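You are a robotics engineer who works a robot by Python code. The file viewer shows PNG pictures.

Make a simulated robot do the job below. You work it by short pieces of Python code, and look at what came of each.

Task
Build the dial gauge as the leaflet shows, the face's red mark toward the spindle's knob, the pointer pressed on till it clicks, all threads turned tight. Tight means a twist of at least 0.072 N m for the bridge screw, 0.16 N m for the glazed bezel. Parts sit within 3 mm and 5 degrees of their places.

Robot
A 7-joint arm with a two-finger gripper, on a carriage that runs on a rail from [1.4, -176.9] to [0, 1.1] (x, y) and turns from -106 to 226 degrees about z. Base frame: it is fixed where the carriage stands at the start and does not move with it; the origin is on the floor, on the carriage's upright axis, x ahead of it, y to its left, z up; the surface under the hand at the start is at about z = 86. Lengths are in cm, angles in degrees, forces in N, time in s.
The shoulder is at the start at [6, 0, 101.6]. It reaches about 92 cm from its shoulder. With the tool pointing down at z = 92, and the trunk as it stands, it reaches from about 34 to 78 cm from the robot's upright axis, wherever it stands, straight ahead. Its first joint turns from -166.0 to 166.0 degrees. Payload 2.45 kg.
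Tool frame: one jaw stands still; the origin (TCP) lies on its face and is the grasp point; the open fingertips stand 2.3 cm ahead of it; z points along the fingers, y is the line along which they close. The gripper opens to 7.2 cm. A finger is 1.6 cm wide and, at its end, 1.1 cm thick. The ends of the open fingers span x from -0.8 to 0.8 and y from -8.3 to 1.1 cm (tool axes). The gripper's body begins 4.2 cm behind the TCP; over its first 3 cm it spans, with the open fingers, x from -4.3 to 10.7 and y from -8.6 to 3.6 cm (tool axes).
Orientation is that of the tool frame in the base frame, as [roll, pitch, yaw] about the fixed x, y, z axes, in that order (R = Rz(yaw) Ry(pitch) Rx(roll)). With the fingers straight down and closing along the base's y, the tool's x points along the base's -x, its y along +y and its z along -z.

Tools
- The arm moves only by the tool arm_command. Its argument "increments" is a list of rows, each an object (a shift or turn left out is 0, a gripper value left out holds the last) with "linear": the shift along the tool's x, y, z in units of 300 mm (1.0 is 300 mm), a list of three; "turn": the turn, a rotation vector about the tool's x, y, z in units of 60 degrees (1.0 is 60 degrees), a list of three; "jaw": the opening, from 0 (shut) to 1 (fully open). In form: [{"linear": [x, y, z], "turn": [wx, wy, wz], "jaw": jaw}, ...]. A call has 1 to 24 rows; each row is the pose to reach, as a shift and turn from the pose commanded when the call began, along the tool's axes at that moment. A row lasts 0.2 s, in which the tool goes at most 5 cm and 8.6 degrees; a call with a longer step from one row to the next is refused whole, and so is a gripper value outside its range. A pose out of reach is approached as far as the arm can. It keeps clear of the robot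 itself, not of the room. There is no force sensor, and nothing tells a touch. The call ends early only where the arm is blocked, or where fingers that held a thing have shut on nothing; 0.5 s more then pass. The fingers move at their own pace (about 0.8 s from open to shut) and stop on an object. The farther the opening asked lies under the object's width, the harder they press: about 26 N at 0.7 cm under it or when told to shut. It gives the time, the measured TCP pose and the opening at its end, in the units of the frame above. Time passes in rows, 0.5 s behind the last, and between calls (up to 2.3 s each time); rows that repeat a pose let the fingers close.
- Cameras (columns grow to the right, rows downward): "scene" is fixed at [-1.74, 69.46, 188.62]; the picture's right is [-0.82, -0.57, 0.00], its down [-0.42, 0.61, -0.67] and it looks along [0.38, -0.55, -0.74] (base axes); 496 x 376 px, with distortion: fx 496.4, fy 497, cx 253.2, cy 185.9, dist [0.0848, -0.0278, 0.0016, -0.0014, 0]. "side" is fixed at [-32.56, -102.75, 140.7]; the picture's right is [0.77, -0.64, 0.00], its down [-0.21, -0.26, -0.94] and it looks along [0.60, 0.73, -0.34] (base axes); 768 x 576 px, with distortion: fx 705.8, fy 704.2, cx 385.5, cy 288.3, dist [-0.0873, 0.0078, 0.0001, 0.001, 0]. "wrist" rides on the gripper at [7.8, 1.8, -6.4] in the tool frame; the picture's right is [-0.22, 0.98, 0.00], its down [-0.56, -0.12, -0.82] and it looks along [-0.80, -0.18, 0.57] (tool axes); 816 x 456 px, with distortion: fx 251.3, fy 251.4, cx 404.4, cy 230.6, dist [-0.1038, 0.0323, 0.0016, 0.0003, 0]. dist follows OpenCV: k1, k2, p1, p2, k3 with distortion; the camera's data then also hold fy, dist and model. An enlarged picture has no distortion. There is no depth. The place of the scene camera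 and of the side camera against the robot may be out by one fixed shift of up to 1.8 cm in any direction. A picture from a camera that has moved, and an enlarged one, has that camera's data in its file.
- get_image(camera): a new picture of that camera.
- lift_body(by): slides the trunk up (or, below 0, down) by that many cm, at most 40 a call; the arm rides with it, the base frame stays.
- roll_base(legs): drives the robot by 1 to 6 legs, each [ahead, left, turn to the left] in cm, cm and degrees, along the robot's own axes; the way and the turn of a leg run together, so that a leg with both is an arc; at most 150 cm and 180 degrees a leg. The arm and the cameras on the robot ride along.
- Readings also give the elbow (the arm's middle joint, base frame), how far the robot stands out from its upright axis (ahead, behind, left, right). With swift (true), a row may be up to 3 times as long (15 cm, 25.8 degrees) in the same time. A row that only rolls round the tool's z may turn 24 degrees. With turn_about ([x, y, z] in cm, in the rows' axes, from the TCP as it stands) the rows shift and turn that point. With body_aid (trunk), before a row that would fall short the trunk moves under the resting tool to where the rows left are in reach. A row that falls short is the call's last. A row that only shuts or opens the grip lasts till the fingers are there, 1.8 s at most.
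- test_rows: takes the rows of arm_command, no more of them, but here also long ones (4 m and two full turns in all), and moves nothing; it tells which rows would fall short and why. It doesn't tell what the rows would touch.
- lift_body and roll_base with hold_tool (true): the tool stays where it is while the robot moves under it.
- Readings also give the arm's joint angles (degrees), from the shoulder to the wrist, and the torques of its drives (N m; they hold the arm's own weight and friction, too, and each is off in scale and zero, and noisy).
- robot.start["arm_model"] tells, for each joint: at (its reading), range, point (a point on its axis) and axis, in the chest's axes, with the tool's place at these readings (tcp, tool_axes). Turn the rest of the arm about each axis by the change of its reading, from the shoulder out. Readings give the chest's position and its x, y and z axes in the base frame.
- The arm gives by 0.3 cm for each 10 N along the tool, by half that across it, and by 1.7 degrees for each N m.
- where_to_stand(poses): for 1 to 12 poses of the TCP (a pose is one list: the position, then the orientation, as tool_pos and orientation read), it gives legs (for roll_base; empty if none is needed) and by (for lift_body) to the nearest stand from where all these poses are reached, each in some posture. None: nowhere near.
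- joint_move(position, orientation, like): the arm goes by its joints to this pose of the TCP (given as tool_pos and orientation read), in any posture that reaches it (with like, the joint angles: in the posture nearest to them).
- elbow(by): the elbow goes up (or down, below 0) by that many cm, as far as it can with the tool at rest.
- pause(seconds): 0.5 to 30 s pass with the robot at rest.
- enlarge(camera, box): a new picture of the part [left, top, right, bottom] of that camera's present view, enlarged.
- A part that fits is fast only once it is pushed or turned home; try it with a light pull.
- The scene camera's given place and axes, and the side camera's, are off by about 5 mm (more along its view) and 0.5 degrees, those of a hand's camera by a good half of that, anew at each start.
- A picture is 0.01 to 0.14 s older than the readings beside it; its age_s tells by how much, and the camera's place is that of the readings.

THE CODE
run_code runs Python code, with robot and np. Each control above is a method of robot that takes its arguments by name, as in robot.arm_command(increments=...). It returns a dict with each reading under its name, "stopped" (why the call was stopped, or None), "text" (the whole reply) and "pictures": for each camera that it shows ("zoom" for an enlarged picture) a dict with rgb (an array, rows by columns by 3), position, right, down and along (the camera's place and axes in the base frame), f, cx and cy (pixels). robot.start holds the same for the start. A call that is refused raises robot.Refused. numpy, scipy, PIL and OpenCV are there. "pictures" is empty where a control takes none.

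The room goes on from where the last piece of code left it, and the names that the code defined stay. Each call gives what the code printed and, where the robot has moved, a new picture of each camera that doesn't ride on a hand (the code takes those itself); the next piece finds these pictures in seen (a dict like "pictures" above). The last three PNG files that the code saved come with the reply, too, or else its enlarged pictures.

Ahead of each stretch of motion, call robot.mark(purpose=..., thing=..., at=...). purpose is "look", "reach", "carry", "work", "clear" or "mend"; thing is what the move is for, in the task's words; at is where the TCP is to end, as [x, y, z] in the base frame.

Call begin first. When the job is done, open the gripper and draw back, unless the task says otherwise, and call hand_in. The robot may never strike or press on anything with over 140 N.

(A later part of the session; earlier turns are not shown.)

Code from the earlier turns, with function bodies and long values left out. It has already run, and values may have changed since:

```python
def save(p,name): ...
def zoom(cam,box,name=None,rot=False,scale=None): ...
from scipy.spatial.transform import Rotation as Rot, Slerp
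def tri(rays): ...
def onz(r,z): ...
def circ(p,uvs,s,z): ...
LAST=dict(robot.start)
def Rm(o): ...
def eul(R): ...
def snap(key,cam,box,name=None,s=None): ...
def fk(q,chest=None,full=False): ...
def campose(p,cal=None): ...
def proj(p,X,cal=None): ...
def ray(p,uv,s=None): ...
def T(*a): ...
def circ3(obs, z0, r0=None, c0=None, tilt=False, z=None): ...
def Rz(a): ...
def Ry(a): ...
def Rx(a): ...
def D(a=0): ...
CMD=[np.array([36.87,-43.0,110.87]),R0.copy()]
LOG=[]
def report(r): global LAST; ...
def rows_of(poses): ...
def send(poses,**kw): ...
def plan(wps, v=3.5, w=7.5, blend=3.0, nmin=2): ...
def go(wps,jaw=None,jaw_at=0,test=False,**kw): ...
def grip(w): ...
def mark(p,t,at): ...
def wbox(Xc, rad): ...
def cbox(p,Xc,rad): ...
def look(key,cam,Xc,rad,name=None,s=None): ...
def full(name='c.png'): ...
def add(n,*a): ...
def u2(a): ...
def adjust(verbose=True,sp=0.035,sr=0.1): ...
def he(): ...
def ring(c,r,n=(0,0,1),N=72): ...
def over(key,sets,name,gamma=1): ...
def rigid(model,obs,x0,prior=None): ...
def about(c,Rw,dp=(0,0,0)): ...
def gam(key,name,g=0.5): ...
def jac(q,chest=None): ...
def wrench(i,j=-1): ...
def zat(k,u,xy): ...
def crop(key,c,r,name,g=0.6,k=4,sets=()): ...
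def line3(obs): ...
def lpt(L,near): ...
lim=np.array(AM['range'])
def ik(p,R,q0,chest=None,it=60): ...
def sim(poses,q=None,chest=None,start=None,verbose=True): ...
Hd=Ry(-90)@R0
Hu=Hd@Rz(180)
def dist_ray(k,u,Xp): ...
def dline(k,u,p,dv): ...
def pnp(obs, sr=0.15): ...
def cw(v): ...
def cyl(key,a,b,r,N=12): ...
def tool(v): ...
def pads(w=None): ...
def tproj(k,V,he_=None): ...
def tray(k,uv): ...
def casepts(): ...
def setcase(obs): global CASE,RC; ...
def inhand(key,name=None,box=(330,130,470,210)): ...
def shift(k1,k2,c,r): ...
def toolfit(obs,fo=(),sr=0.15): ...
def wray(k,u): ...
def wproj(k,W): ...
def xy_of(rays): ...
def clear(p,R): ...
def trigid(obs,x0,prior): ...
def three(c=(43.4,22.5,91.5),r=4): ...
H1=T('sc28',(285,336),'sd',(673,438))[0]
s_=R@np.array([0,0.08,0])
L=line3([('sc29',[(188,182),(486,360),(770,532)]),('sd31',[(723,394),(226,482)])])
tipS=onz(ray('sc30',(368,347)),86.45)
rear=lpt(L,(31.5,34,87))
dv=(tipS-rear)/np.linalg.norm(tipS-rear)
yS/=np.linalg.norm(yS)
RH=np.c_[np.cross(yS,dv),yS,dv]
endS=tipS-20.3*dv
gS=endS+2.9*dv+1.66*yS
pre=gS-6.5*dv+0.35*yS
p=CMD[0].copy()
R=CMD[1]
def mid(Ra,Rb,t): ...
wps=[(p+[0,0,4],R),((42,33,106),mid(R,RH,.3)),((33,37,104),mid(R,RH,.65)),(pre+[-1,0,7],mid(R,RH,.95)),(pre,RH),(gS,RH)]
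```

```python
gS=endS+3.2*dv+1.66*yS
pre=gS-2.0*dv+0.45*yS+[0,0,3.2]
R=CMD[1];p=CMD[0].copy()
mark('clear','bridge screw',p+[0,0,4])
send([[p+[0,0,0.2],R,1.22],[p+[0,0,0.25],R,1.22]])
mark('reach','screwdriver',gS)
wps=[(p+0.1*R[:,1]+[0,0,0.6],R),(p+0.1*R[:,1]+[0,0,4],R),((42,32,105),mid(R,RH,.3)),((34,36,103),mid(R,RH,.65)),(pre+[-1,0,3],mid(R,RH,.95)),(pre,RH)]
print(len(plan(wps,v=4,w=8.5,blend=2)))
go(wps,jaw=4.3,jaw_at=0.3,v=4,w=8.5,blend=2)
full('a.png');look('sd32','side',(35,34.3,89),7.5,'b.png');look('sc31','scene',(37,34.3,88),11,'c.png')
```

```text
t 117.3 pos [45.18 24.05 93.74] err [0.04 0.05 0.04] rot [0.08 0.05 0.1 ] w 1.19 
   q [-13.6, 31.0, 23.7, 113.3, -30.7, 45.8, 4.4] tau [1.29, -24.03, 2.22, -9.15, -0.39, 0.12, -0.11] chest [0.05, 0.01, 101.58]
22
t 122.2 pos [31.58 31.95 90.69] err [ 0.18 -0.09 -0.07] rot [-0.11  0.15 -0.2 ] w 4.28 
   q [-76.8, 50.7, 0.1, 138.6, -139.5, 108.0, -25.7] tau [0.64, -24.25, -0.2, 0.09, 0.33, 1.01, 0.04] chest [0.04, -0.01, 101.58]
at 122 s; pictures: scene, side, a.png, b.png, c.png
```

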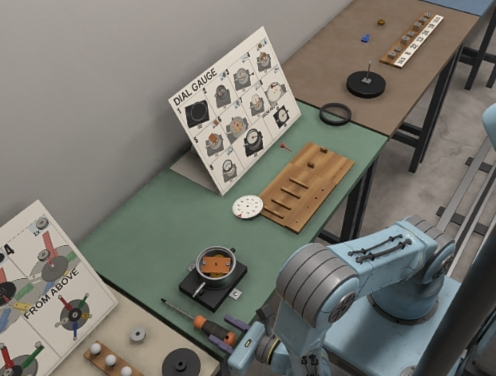

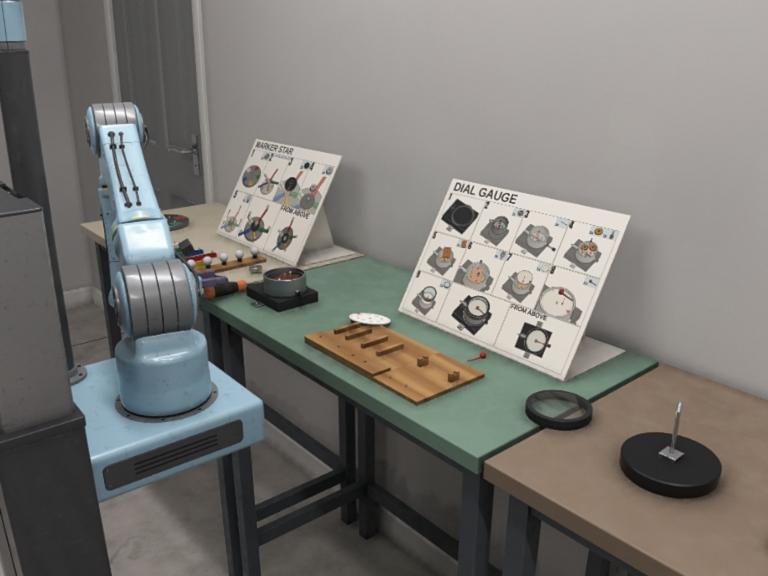

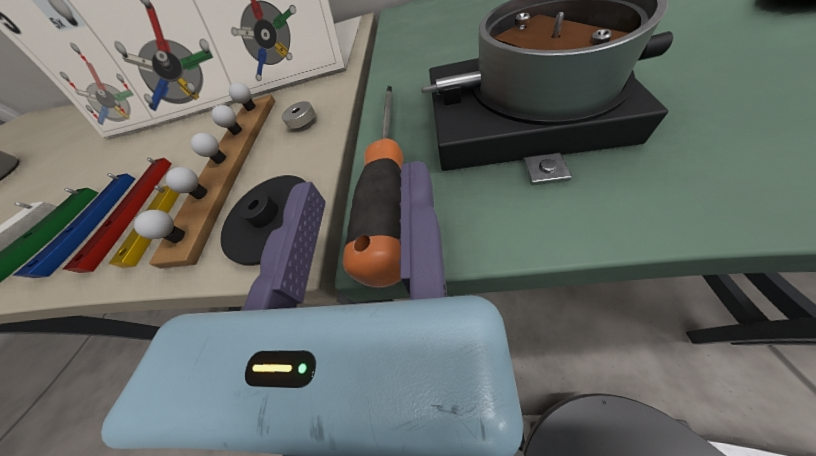

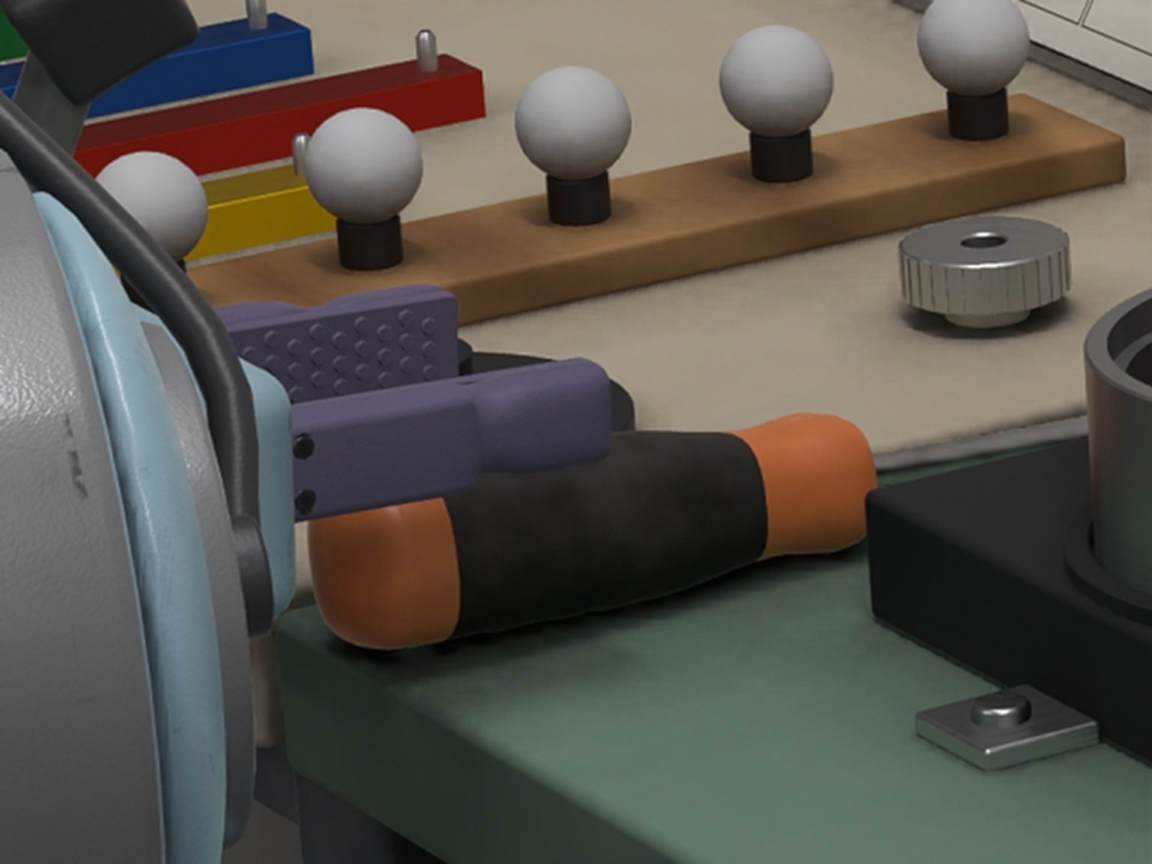

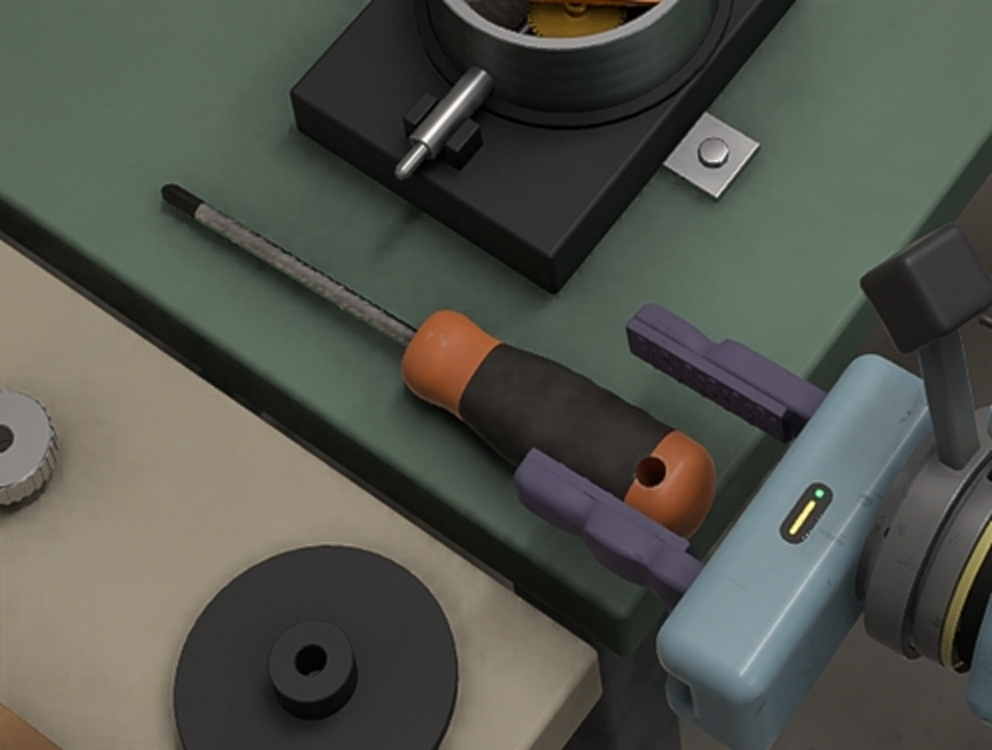

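```python
import inspect
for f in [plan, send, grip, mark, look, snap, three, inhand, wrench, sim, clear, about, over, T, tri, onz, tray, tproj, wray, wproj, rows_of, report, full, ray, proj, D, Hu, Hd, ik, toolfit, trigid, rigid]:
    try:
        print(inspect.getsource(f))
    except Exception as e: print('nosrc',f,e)
print(RH)
full('a.png')
```

```text
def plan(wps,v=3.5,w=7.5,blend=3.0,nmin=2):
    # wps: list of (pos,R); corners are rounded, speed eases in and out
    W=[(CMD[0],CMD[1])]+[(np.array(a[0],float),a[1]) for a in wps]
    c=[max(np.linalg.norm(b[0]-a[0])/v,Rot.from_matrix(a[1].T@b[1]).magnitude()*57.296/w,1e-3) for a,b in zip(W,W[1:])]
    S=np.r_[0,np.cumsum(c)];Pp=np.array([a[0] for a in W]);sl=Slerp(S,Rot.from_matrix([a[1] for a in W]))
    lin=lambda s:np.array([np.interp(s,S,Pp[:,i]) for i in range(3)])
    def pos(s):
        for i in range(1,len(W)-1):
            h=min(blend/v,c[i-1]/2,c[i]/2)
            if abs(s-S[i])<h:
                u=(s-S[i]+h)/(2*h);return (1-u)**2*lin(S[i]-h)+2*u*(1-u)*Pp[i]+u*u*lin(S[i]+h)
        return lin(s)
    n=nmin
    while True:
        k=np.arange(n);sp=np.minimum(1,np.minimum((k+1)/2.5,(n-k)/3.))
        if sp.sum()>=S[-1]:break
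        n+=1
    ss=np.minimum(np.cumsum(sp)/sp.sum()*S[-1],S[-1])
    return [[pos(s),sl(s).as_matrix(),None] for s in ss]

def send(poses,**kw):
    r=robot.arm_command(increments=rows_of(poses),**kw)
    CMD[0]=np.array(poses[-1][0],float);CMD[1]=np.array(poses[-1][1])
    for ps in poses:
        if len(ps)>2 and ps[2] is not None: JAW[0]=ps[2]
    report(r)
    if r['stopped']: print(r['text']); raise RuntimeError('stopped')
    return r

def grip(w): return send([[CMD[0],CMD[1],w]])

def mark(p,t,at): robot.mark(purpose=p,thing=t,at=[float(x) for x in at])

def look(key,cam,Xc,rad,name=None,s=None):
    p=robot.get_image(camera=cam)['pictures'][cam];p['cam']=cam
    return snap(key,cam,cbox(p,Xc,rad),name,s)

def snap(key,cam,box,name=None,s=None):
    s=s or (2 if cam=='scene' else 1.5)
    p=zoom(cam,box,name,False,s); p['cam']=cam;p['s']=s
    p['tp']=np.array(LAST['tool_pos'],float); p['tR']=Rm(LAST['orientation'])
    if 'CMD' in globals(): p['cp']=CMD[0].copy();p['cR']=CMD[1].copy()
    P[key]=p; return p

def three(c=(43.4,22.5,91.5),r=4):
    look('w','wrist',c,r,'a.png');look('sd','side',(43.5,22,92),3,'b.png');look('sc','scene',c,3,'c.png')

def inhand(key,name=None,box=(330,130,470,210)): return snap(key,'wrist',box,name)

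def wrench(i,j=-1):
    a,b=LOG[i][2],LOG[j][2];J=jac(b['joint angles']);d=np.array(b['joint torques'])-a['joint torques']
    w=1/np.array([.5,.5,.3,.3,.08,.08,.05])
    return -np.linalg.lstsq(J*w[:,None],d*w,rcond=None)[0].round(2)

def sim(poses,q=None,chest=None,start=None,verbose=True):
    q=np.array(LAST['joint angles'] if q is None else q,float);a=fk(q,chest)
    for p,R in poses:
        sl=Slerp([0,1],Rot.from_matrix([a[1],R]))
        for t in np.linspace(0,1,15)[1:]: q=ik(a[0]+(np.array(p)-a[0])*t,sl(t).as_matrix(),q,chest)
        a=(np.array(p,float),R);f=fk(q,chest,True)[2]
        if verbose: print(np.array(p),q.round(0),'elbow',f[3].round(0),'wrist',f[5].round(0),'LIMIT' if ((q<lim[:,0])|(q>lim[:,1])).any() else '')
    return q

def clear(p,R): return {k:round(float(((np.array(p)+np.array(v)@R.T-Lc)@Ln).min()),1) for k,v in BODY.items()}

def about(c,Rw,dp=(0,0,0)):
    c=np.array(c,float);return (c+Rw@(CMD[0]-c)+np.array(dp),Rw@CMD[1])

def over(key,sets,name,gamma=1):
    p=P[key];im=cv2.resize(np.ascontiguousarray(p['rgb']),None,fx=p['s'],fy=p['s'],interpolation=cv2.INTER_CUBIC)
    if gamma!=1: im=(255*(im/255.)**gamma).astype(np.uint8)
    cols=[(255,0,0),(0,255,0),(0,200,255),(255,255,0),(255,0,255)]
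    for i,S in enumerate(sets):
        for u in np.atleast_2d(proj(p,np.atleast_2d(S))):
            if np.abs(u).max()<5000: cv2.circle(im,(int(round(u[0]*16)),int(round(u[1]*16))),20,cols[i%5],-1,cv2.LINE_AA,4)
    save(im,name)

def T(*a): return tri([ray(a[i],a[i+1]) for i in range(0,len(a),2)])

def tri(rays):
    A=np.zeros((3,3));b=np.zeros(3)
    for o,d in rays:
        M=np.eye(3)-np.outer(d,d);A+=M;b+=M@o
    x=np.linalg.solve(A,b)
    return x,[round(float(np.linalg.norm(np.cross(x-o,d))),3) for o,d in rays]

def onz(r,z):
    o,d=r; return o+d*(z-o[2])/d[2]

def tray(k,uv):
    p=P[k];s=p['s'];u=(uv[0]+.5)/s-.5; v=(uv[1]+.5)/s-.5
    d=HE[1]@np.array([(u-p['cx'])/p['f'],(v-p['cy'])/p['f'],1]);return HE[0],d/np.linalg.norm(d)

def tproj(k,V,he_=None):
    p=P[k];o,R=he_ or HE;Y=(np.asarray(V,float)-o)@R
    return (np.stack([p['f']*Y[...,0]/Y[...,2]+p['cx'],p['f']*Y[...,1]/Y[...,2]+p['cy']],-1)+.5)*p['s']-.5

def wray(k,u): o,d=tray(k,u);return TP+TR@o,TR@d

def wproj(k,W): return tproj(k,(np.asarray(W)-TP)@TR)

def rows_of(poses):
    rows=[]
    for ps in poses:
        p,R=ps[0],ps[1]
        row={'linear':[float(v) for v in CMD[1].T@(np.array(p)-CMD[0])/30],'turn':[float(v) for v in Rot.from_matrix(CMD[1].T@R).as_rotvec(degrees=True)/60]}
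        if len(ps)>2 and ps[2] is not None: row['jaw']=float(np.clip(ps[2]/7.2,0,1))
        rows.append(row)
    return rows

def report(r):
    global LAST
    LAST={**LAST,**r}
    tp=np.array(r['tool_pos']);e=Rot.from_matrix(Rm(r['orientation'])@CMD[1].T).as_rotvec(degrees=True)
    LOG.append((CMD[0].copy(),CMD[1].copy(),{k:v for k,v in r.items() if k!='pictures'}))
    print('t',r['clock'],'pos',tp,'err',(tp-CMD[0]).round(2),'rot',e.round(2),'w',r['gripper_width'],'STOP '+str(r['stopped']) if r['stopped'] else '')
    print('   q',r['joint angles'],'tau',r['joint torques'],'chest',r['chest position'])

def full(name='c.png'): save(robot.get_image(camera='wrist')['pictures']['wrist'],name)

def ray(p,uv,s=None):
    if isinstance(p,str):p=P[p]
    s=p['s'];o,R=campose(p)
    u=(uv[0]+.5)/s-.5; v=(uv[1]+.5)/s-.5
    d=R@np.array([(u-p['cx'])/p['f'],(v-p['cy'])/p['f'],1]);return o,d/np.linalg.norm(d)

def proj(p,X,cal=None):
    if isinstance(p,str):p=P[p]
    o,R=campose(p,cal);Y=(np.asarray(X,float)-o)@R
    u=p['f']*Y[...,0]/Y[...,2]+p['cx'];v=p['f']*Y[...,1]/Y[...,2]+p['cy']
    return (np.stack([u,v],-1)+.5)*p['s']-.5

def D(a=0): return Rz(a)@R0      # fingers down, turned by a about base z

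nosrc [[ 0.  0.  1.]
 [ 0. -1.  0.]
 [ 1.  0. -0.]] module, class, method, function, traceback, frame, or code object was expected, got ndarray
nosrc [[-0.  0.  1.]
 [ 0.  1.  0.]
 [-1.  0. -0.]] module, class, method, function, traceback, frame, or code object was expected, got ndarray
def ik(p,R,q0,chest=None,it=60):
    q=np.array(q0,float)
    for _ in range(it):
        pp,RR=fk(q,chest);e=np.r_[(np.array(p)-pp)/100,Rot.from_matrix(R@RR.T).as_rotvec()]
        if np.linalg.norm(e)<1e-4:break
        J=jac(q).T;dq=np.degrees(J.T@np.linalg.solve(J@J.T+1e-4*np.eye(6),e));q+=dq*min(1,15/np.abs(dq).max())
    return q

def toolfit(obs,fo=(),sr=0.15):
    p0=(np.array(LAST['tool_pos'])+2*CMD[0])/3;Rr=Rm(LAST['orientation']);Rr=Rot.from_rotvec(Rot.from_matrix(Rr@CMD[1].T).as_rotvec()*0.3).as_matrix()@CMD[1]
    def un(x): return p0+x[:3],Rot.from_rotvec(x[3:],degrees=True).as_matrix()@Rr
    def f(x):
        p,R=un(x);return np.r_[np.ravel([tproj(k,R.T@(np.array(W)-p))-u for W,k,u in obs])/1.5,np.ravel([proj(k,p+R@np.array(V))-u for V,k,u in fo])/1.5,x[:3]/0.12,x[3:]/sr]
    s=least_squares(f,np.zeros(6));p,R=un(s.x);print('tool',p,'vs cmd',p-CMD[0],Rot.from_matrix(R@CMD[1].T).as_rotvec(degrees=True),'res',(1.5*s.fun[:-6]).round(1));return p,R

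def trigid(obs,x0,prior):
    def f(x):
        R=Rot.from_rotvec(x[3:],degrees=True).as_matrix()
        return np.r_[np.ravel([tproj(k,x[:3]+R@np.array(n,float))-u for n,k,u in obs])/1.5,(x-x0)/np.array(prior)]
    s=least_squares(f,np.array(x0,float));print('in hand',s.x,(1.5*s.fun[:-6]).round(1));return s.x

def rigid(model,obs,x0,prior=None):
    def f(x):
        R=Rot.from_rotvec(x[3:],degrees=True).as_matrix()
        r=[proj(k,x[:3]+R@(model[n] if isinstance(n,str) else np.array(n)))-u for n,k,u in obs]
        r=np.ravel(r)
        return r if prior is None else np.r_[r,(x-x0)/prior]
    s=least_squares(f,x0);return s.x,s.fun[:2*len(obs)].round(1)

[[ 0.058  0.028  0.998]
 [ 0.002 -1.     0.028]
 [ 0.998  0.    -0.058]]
at 122 s; pictures: a.png
```

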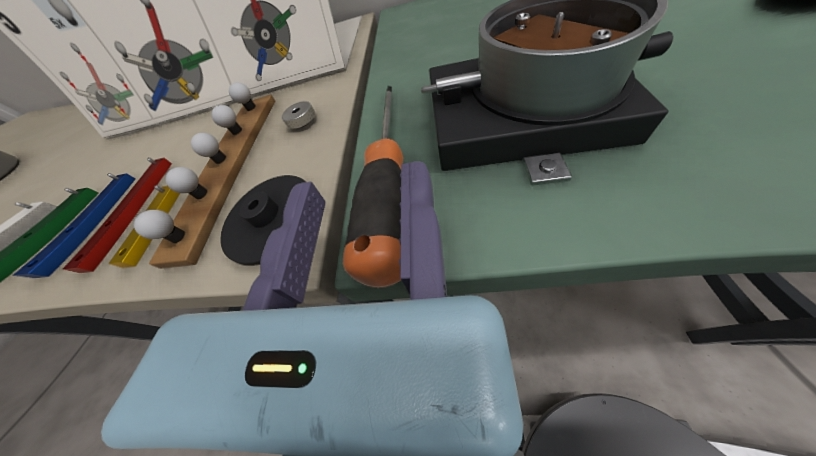

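```python
mark('reach','screwdriver',gS)
go([(gS+0.4*yS-0.3*dv+np.array([0,0,0.6]),RH),(gS,RH)])
grip(0)
full('a.png')
look('sd','side',(36,34,88),8,'b.png');look('sc','scene',(38,34,88),12,'c.png')
```

```text
t 123.3 pos [33.47 32.58 87.52] err [0.08 0.03 0.07] rot [ 0.02 -0.04 -0.1 ] w 4.28 
   q [-75.2, 55.9, -1.6, 135.0, -142.0, 107.5, -23.5] tau [-0.55, -25.61, -0.35, 0.25, 0.59, 0.95, 0.1] chest [0.05, -0.01, 101.58]
t 124.0 pos [33.45 32.61 87.52] err [0.06 0.06 0.07] rot [ 0.04  0.06 -0.1 ] w 3.29 
   q [-75.2, 55.9, -1.6, 135.0, -142.1, 107.5, -23.4] tau [0.29, -25.15, 0.38, -0.44, 0.49, 0.95, 0.09] chest [0.05, -0.01, 101.58]
at 124 s; pictures: scene, side, a.png, b.png, c.png
```

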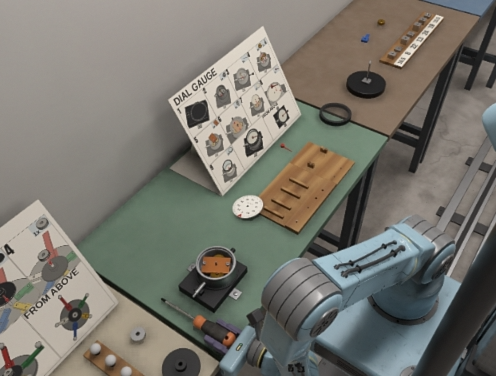

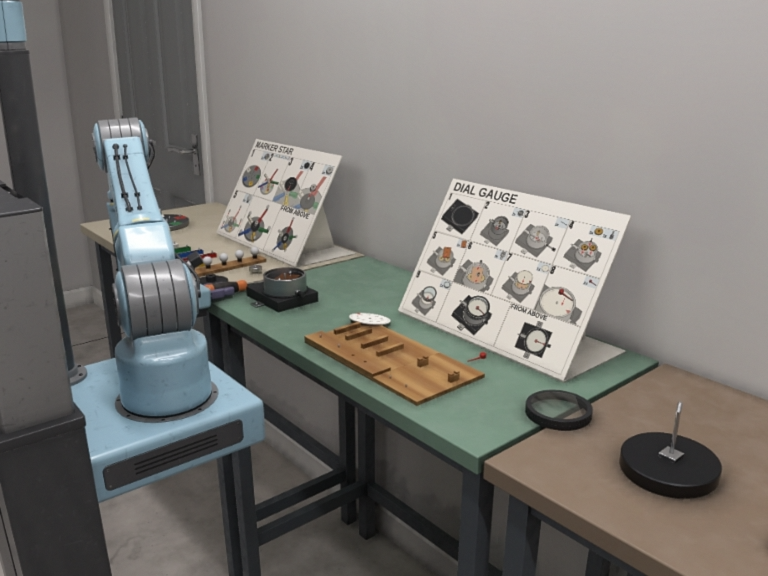

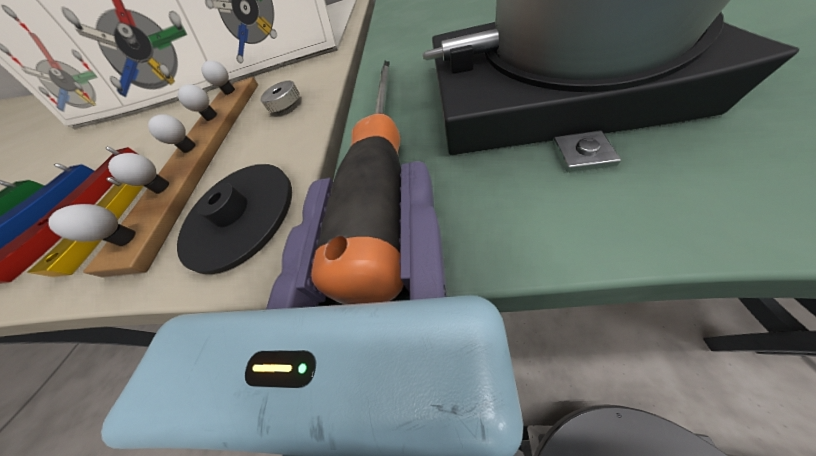

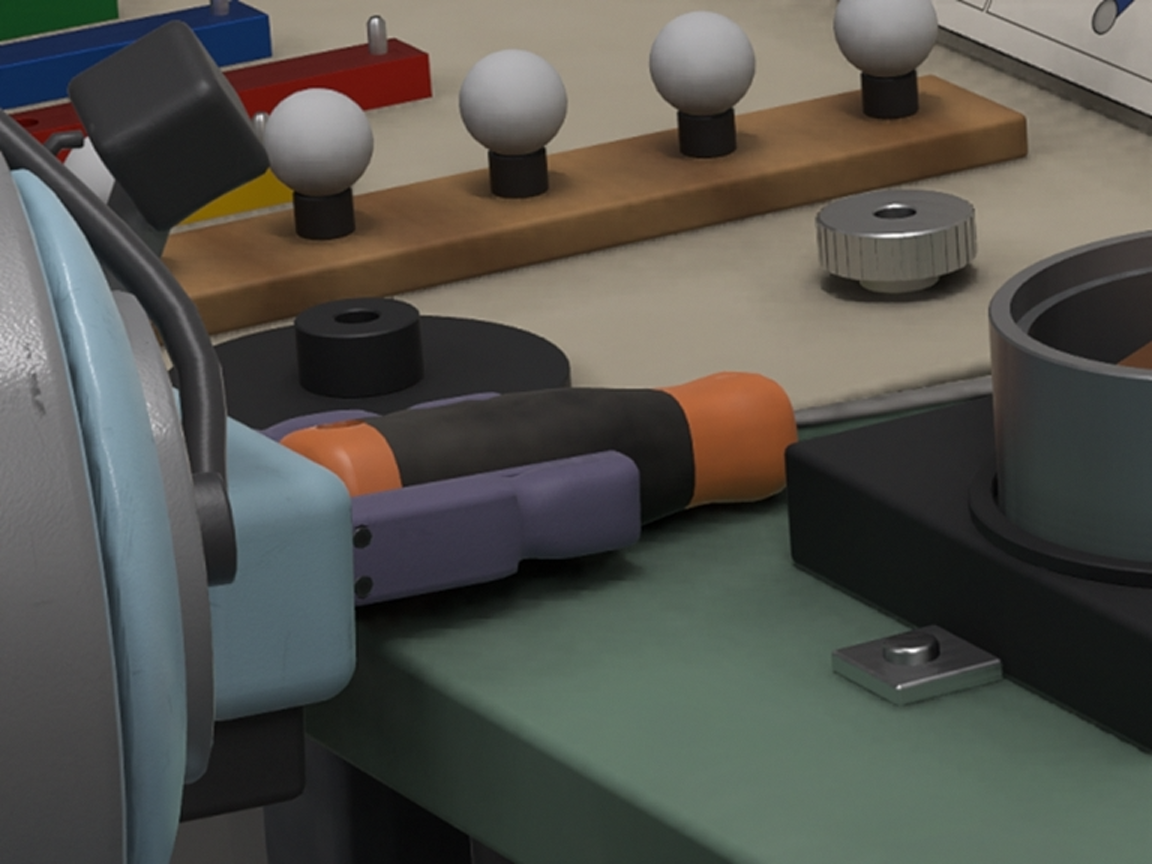

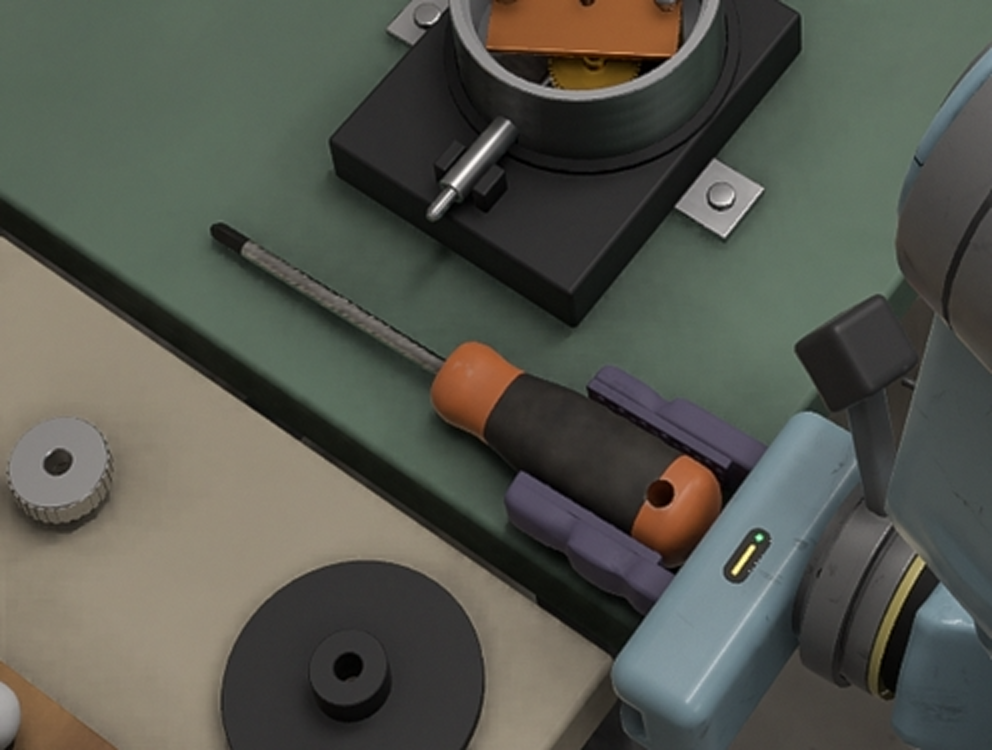

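```python
TIP=np.array([0,-1.645,17.1])
H1v=np.array([45.73,23.93,91.7]);H2v=np.array([41.18,21.05,91.7])
def sdpose(tip,yaw): 
    R=D(yaw); return (np.array(tip)-R@TIP,R)
print(lim)
for yaw in (180,195,205):
    pe,Re=sdpose(H1v+[0,0,2.5],yaw)
    wps=[(gS+[0,0,8],RH),(np.array([36,30,106.]),mid(RH,Re,0.4)),(pe+[0,0,2],Re),(pe,Re)]
    sim(wps)
    go(wps,test=True)
for l in LOG[-14:]: print(l[0].round(1),l[2]['joint angles'])
```

```text
[[-164.  164.]
 [ -84.  118.]
 [-147.  147.]
 [   2.  147.]
 [-164.  164.]
 [-164.  164.]
 [-172.  172.]]
[33.386 32.548 95.447] [ -76.   42.   -2.  139. -140.  104.  -31.] elbow [ 14.  29. 129.] wrist [15. 32. 97.] 
[ 36.  30. 106.] [-55.  10.   8. 133. -99.  53. -63.] elbow [ 12.   9. 141.] wrist [ 22.  30. 117.] 
[ 45.73   22.285 113.3  ] [ -24.   15.    7.   97.  -25.   81. -172.] elbow [ 19.   6. 140.] wrist [ 46.  22. 131.] 
[ 45.73   22.285 111.3  ] [ -24.   16.    7.  100.  -24.   77. -170.] elbow [ 19.   6. 140.] wrist [ 46.  22. 129.] 
17 every row is in reach
[33.386 32.548 95.447] [ -76.   42.   -2.  139. -140.  104.  -31.] elbow [ 14.  29. 129.] wrist [15. 32. 97.] 
[ 36.  30. 106.] [ -55.   10.    7.  134. -102.   49.  -65.] elbow [ 12.   9. 141.] wrist [ 22.  29. 117.] 
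[ 46.156  22.341 113.3  ] [ -24.   15.    6.   96.  -25.   81. -187.] elbow [ 19.   6. 140.] wrist [ 46.  22. 131.] LIMIT
[ 46.156  22.341 111.3  ] [ -24.   16.    6.   99.  -24.   77. -186.] elbow [ 19.   6. 140.] wrist [ 46.  22. 129.] LIMIT
17 every row is in reach
[33.386 32.548 95.447] [ -76.   42.   -2.  139. -140.  104.  -31.] elbow [ 14.  29. 129.] wrist [15. 32. 97.] 
[ 36.  30. 106.] [ -56.    9.    6.  135. -104.   47.  -66.] elbow [ 11.   9. 141.] wrist [ 22.  28. 117.] 
[ 46.425  22.439 113.3  ] [ -25.   16.    6.   96.  -25.   81. -198.] elbow [ 19.   6. 140.] wrist [ 46.  22. 131.] LIMIT
[ 46.425  22.439 111.3  ] [ -25.   16.    6.   98.  -24.   77. -196.] elbow [ 20.   7. 139.] wrist [ 46.  22. 129.] LIMIT
17 every row is in reach
[41.2 21.6 93.5] [-11.4, 26.7, 25.2, 122.2, -29.8, 40.7, 7.4]
[41.3 21.6 93.5] [-12.9, 26.4, 23.2, 122.1, -28.1, 40.3, 13.6]
[41.3 21.6 93.7] [-12.8, 26.1, 23.3, 122.3, -28.0, 40.4, 13.5]
[ 33.8 -36.3  90. ] [62.8, 33.7, 13.7, 114.9, -23.7, 38.6, -82.3]
[ 33.9 -36.7  89.2] [62.8, 34.8, 13.3, 114.4, -23.9, 37.8, -82.1]
[ 33.9 -36.7  89.2] [62.8, 34.8, 13.3, 114.4, -23.9, 37.8, -82.1]
[45.2 24.1 94.5] [-13.4, 30.5, 24.2, 112.5, -30.6, 47.5, 3.7]
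[45.2 23.9 94.4] [-13.1, 30.3, 24.3, 112.8, -30.6, 47.3, 3.4]
[45.2 23.9 93.4] [-13.5, 30.9, 23.7, 113.0, -30.8, 46.2, 4.2]
[45.1 24.  93.4] [-13.7, 31.0, 23.6, 113.3, -30.8, 45.7, 4.6]
[45.1 24.  93.7] [-13.6, 31.0, 23.7, 113.3, -30.7, 45.8, 4.4]
[31.4 32.  90.8] [-76.8, 50.7, 0.1, 138.6, -139.5, 108.0, -25.7]
[33.4 32.5 87.4] [-75.2, 55.9, -1.6, 135.0, -142.0, 107.5, -23.5]
[33.4 32.5 87.4] [-75.2, 55.9, -1.6, 135.0, -142.1, 107.5, -23.4]
at 124 s; pictures: scene, side
```

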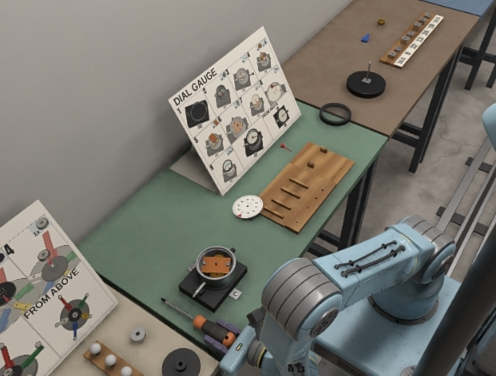

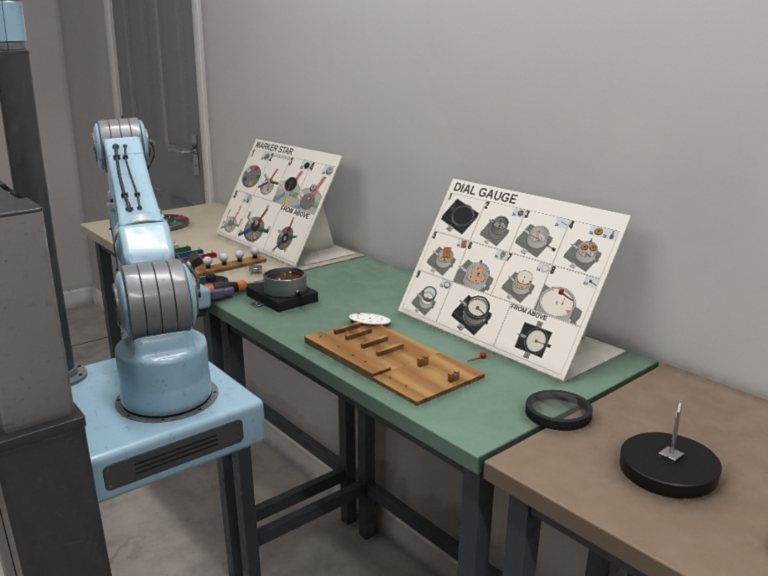

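```python
snap('w','wrist',(350,50,420,90),'a.png')
look('sc','scene',(43.45,22.5,91.7),4.5,'b.png')
look('sc2','scene',(50,34.7,86.5),3,'c.png')
```

```text
at 124 s; pictures: a.png, b.png, c.png
```

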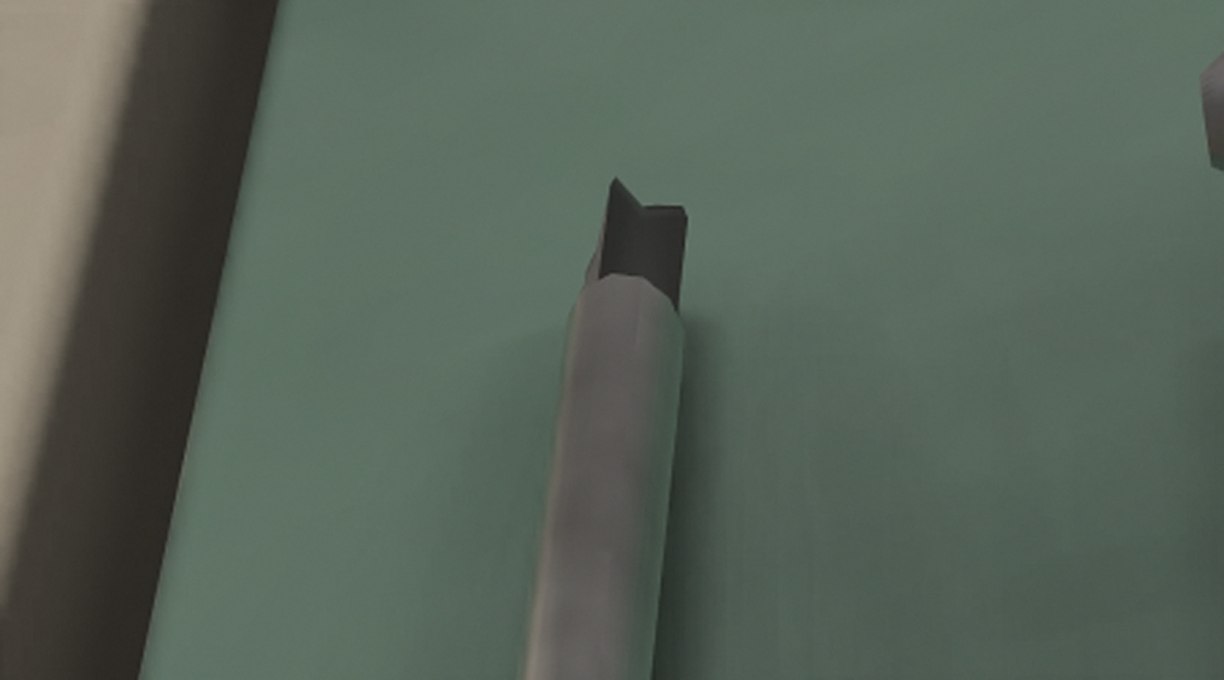

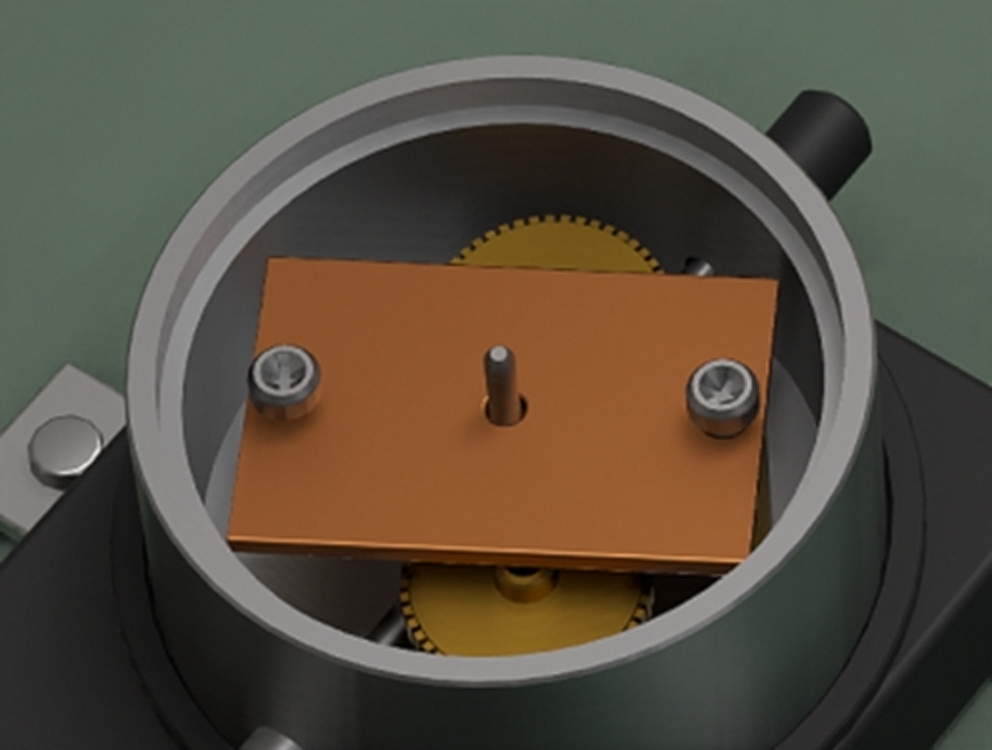

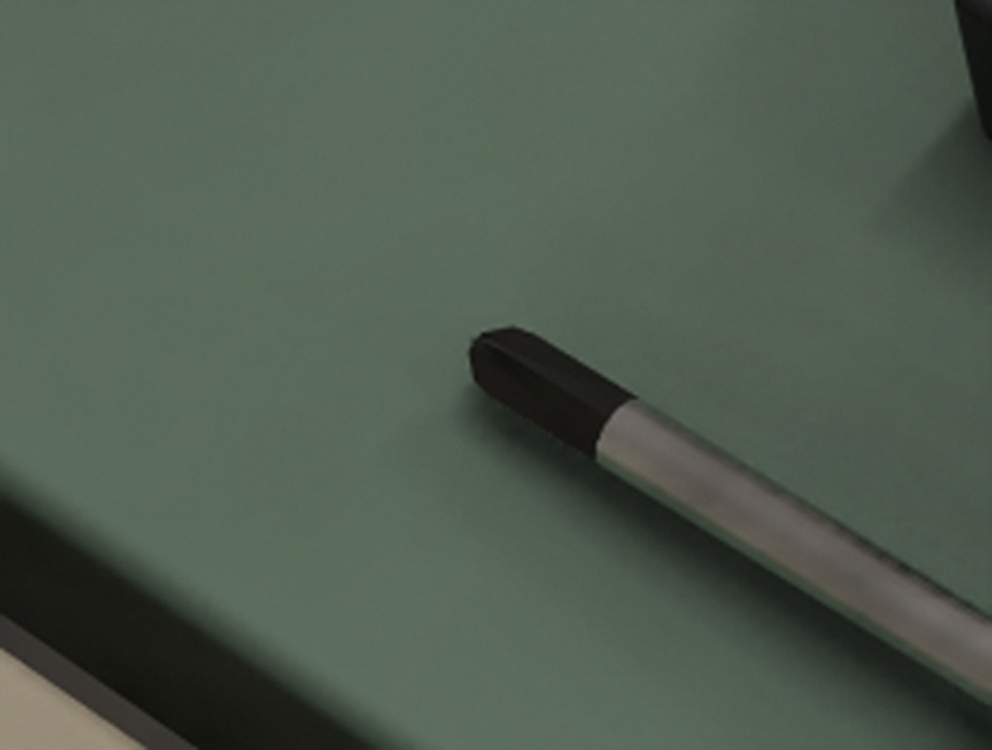

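```python
pe,Re=sdpose(H1v+[0,0,1.5],170)
wps=[(gS+[0,0,8],RH),(np.array([36,30,107.5]),mid(RH,Re,0.4)),(pe+[0,0,3],Re),(pe,Re)]
for p,R,_ in plan(wps): print((p+R@TIP).round(1),end=' ')
mark('carry','screwdriver',pe)
go(wps)
print(LAST['text'])
snap('w','wrist',(350,45,430,90),'a.png')
look('sd','side',(45.7,23.9,93),3,'b.png');look('sc','scene',(45.7,23.9,92.5),3,'c.png')
```

```text
[50.4 34.7 87.8] [50.4 34.7 90.5] [50.5 34.6 93.8] [50.7 34.  94.8] [50.8 33.3 95.2] [50.6 32.6 95.7] [50.2 32.  96.3] [49.7 31.2 96.7] [49.5 30.1 96.2] [49.2 29.  95.6] [48.7 28.  95.2] [48.1 26.9 95. ] [47.4 25.9 95.1] [46.6 25.  95.5] [45.7 24.1 95.9] [45.7 23.9 94.3] [45.7 23.9 93.2] t 127.8 pos [ 45.45  22.34 110.37] err [0.01 0.03 0.07] rot [-0.02 -0.1  -0.  ] w 3.29 
   q [-23.6, 15.7, 7.4, 101.2, -23.1, 74.4, -159.0] tau [0.12, -20.7, 1.1, -10.99, 0.3, -0.14, -0.04] chest [0.06, -0.01, 101.59]
clock: 127.8
tool_pos: [45.45, 22.34, 110.37]
orientation: [-180.0, -0.1, -10.0]
gripper_width: 3.29
joint angles: [-23.6, 15.7, 7.4, 101.2, -23.1, 74.4, -159.0]
joint torques: [0.12, -20.7, 1.1, -10.99, 0.3, -0.14, -0.04]
elbow: [19.33, 6.1, 139.75]
joints allow a turn about the tool's z of: [360.0, -20.0]
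trunk travel left (down, up): [-49.9, 9.1]
robot x, y, heading: [0.37, 0.07, -0.1]
stands out: [55.7, 22.8, 30.4, 198.0]
chest position: [0.06, -0.01, 101.59]
chest axes: [[1.0, 0.0, -0.0001], [0.0, 1.0, 0.0], [0.0001, 0.0, 1.0]]
at 128 s; pictures: scene, side, a.png, b.png, c.png
```

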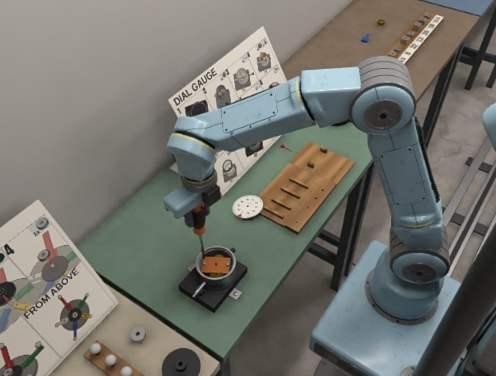

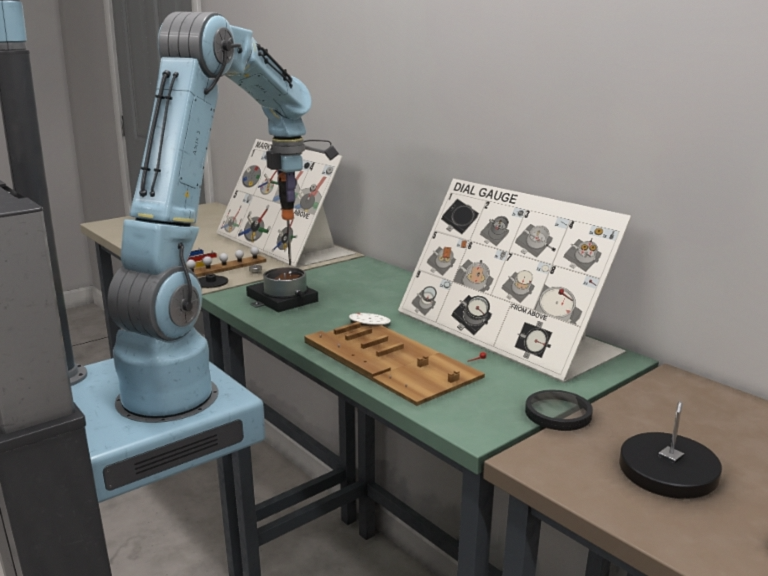

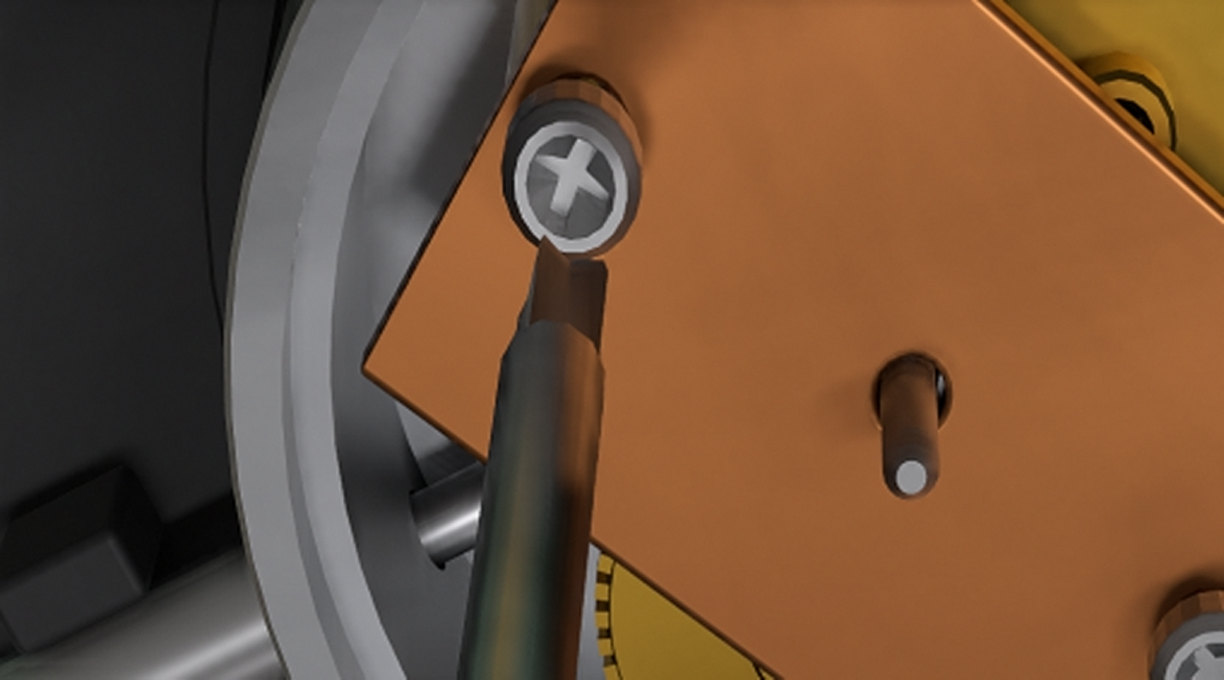

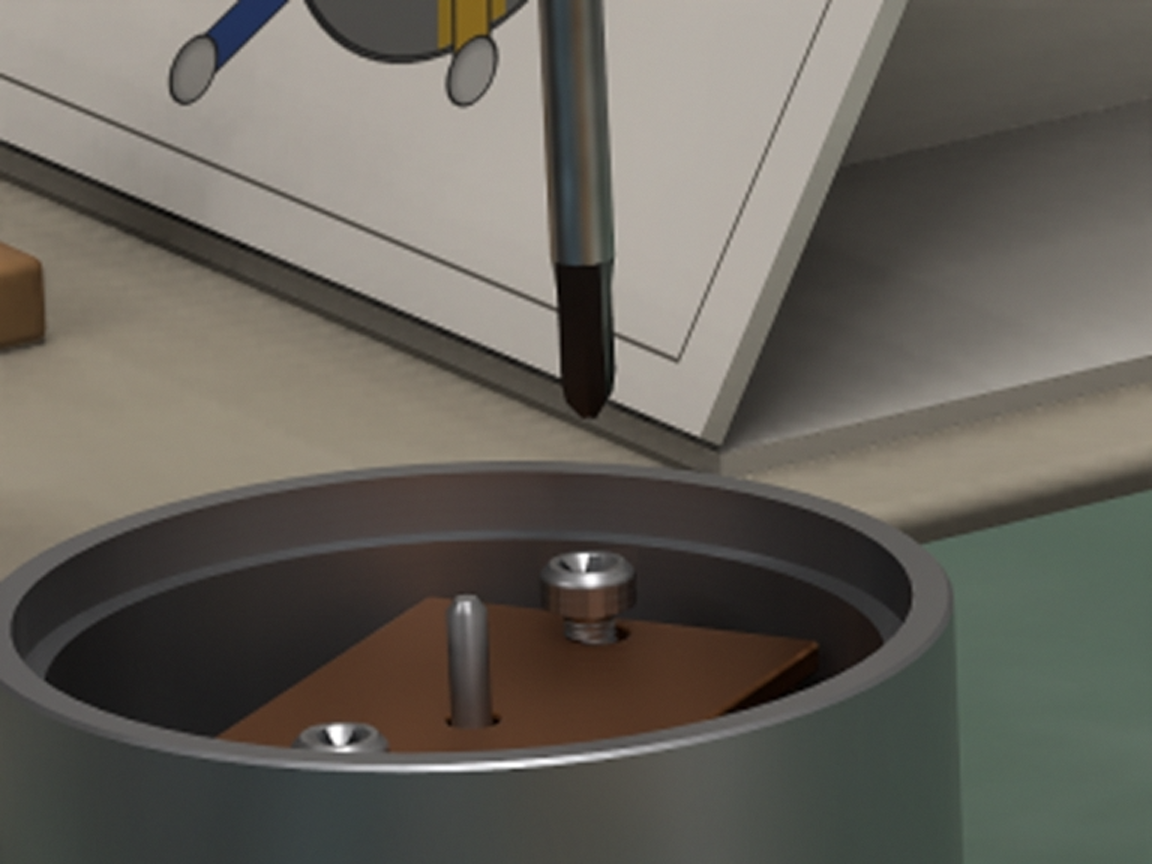

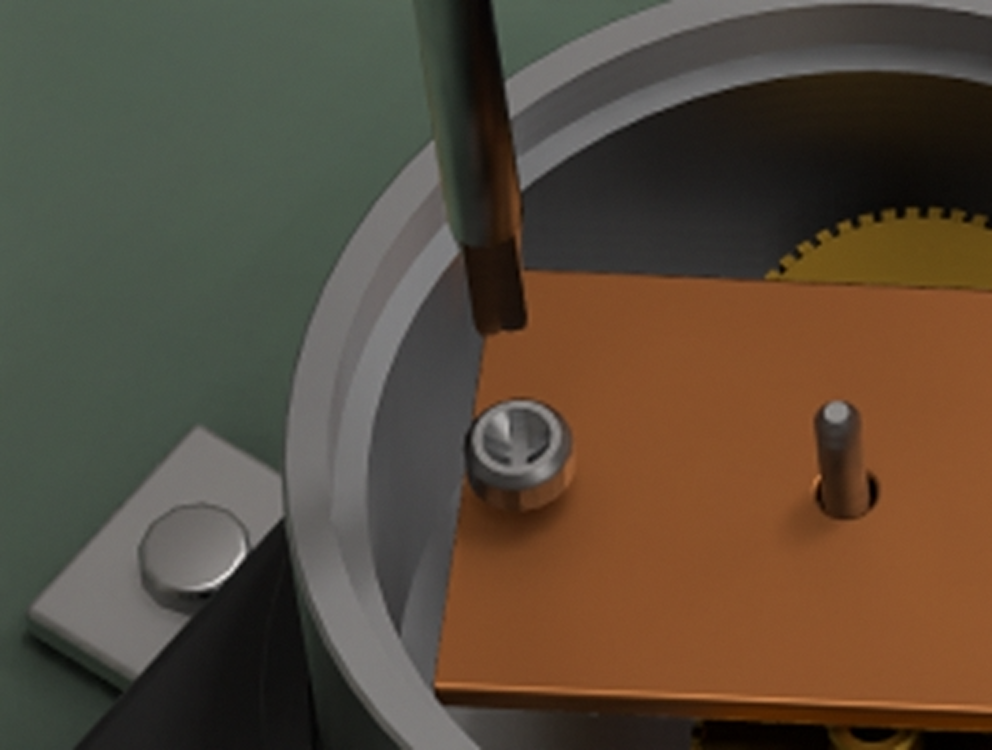

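```python
print('head',T('sd',(587,564),'sc',(519,433)))
print('junction',T('sd',(583,258),'sc',(488,222)))
print('tip',T('sd',(590,416),'sc',(502,335)))
look('sd2','side',(45.7,23.9,101),9,'b.png');look('sc2','scene',(45.7,23.9,100),8,'c.png')
TP,TR=CMD[0].copy(),CMD[1].copy()
print('head wrist',onz(wray('w',(570,187)),91.7),'junction',onz(wray('w',(552,375)),94.7))
a,b,c,d=[onz(wray('w',u),91.45) for u in [(585,142),(559,213),(537,158),(607,196)]]
print(a,b,c,d,np.degrees(np.arctan2(*(a-b)[1::-1])),np.degrees(np.arctan2(*(c-d)[1::-1])))
a,b,c=[onz(wray('w',u),93.5) for u in [(543,238),(606,267),(521,305)]]
print(a,b,c,np.degrees(np.arctan2(*(a-b)[1::-1])),np.degrees(np.arctan2(*(c-b)[1::-1])))
```

```text
head (array([45.706, 23.922, 91.714]), [0.013, 0.013])
junction (array([45.76 , 23.908, 94.752]), [0.024, 0.024])
tip (array([45.766, 23.923, 93.163]), [0.032, 0.032])
head wrist [45.565 23.914 91.7  ] junction [45.627 23.865 94.7  ]
[45.677 23.762 91.45 ] [45.388 24.093 91.45 ] [45.719 24.088 91.45 ] [45.352 23.761 91.45 ] -48.88559948924208 41.707454307763136
[45.917 23.841 93.5  ] [45.63  23.555 93.5  ] [45.65  24.126 93.5  ] 44.94292751141253 88.03304078274331
at 128 s; pictures: b.png, c.png
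```

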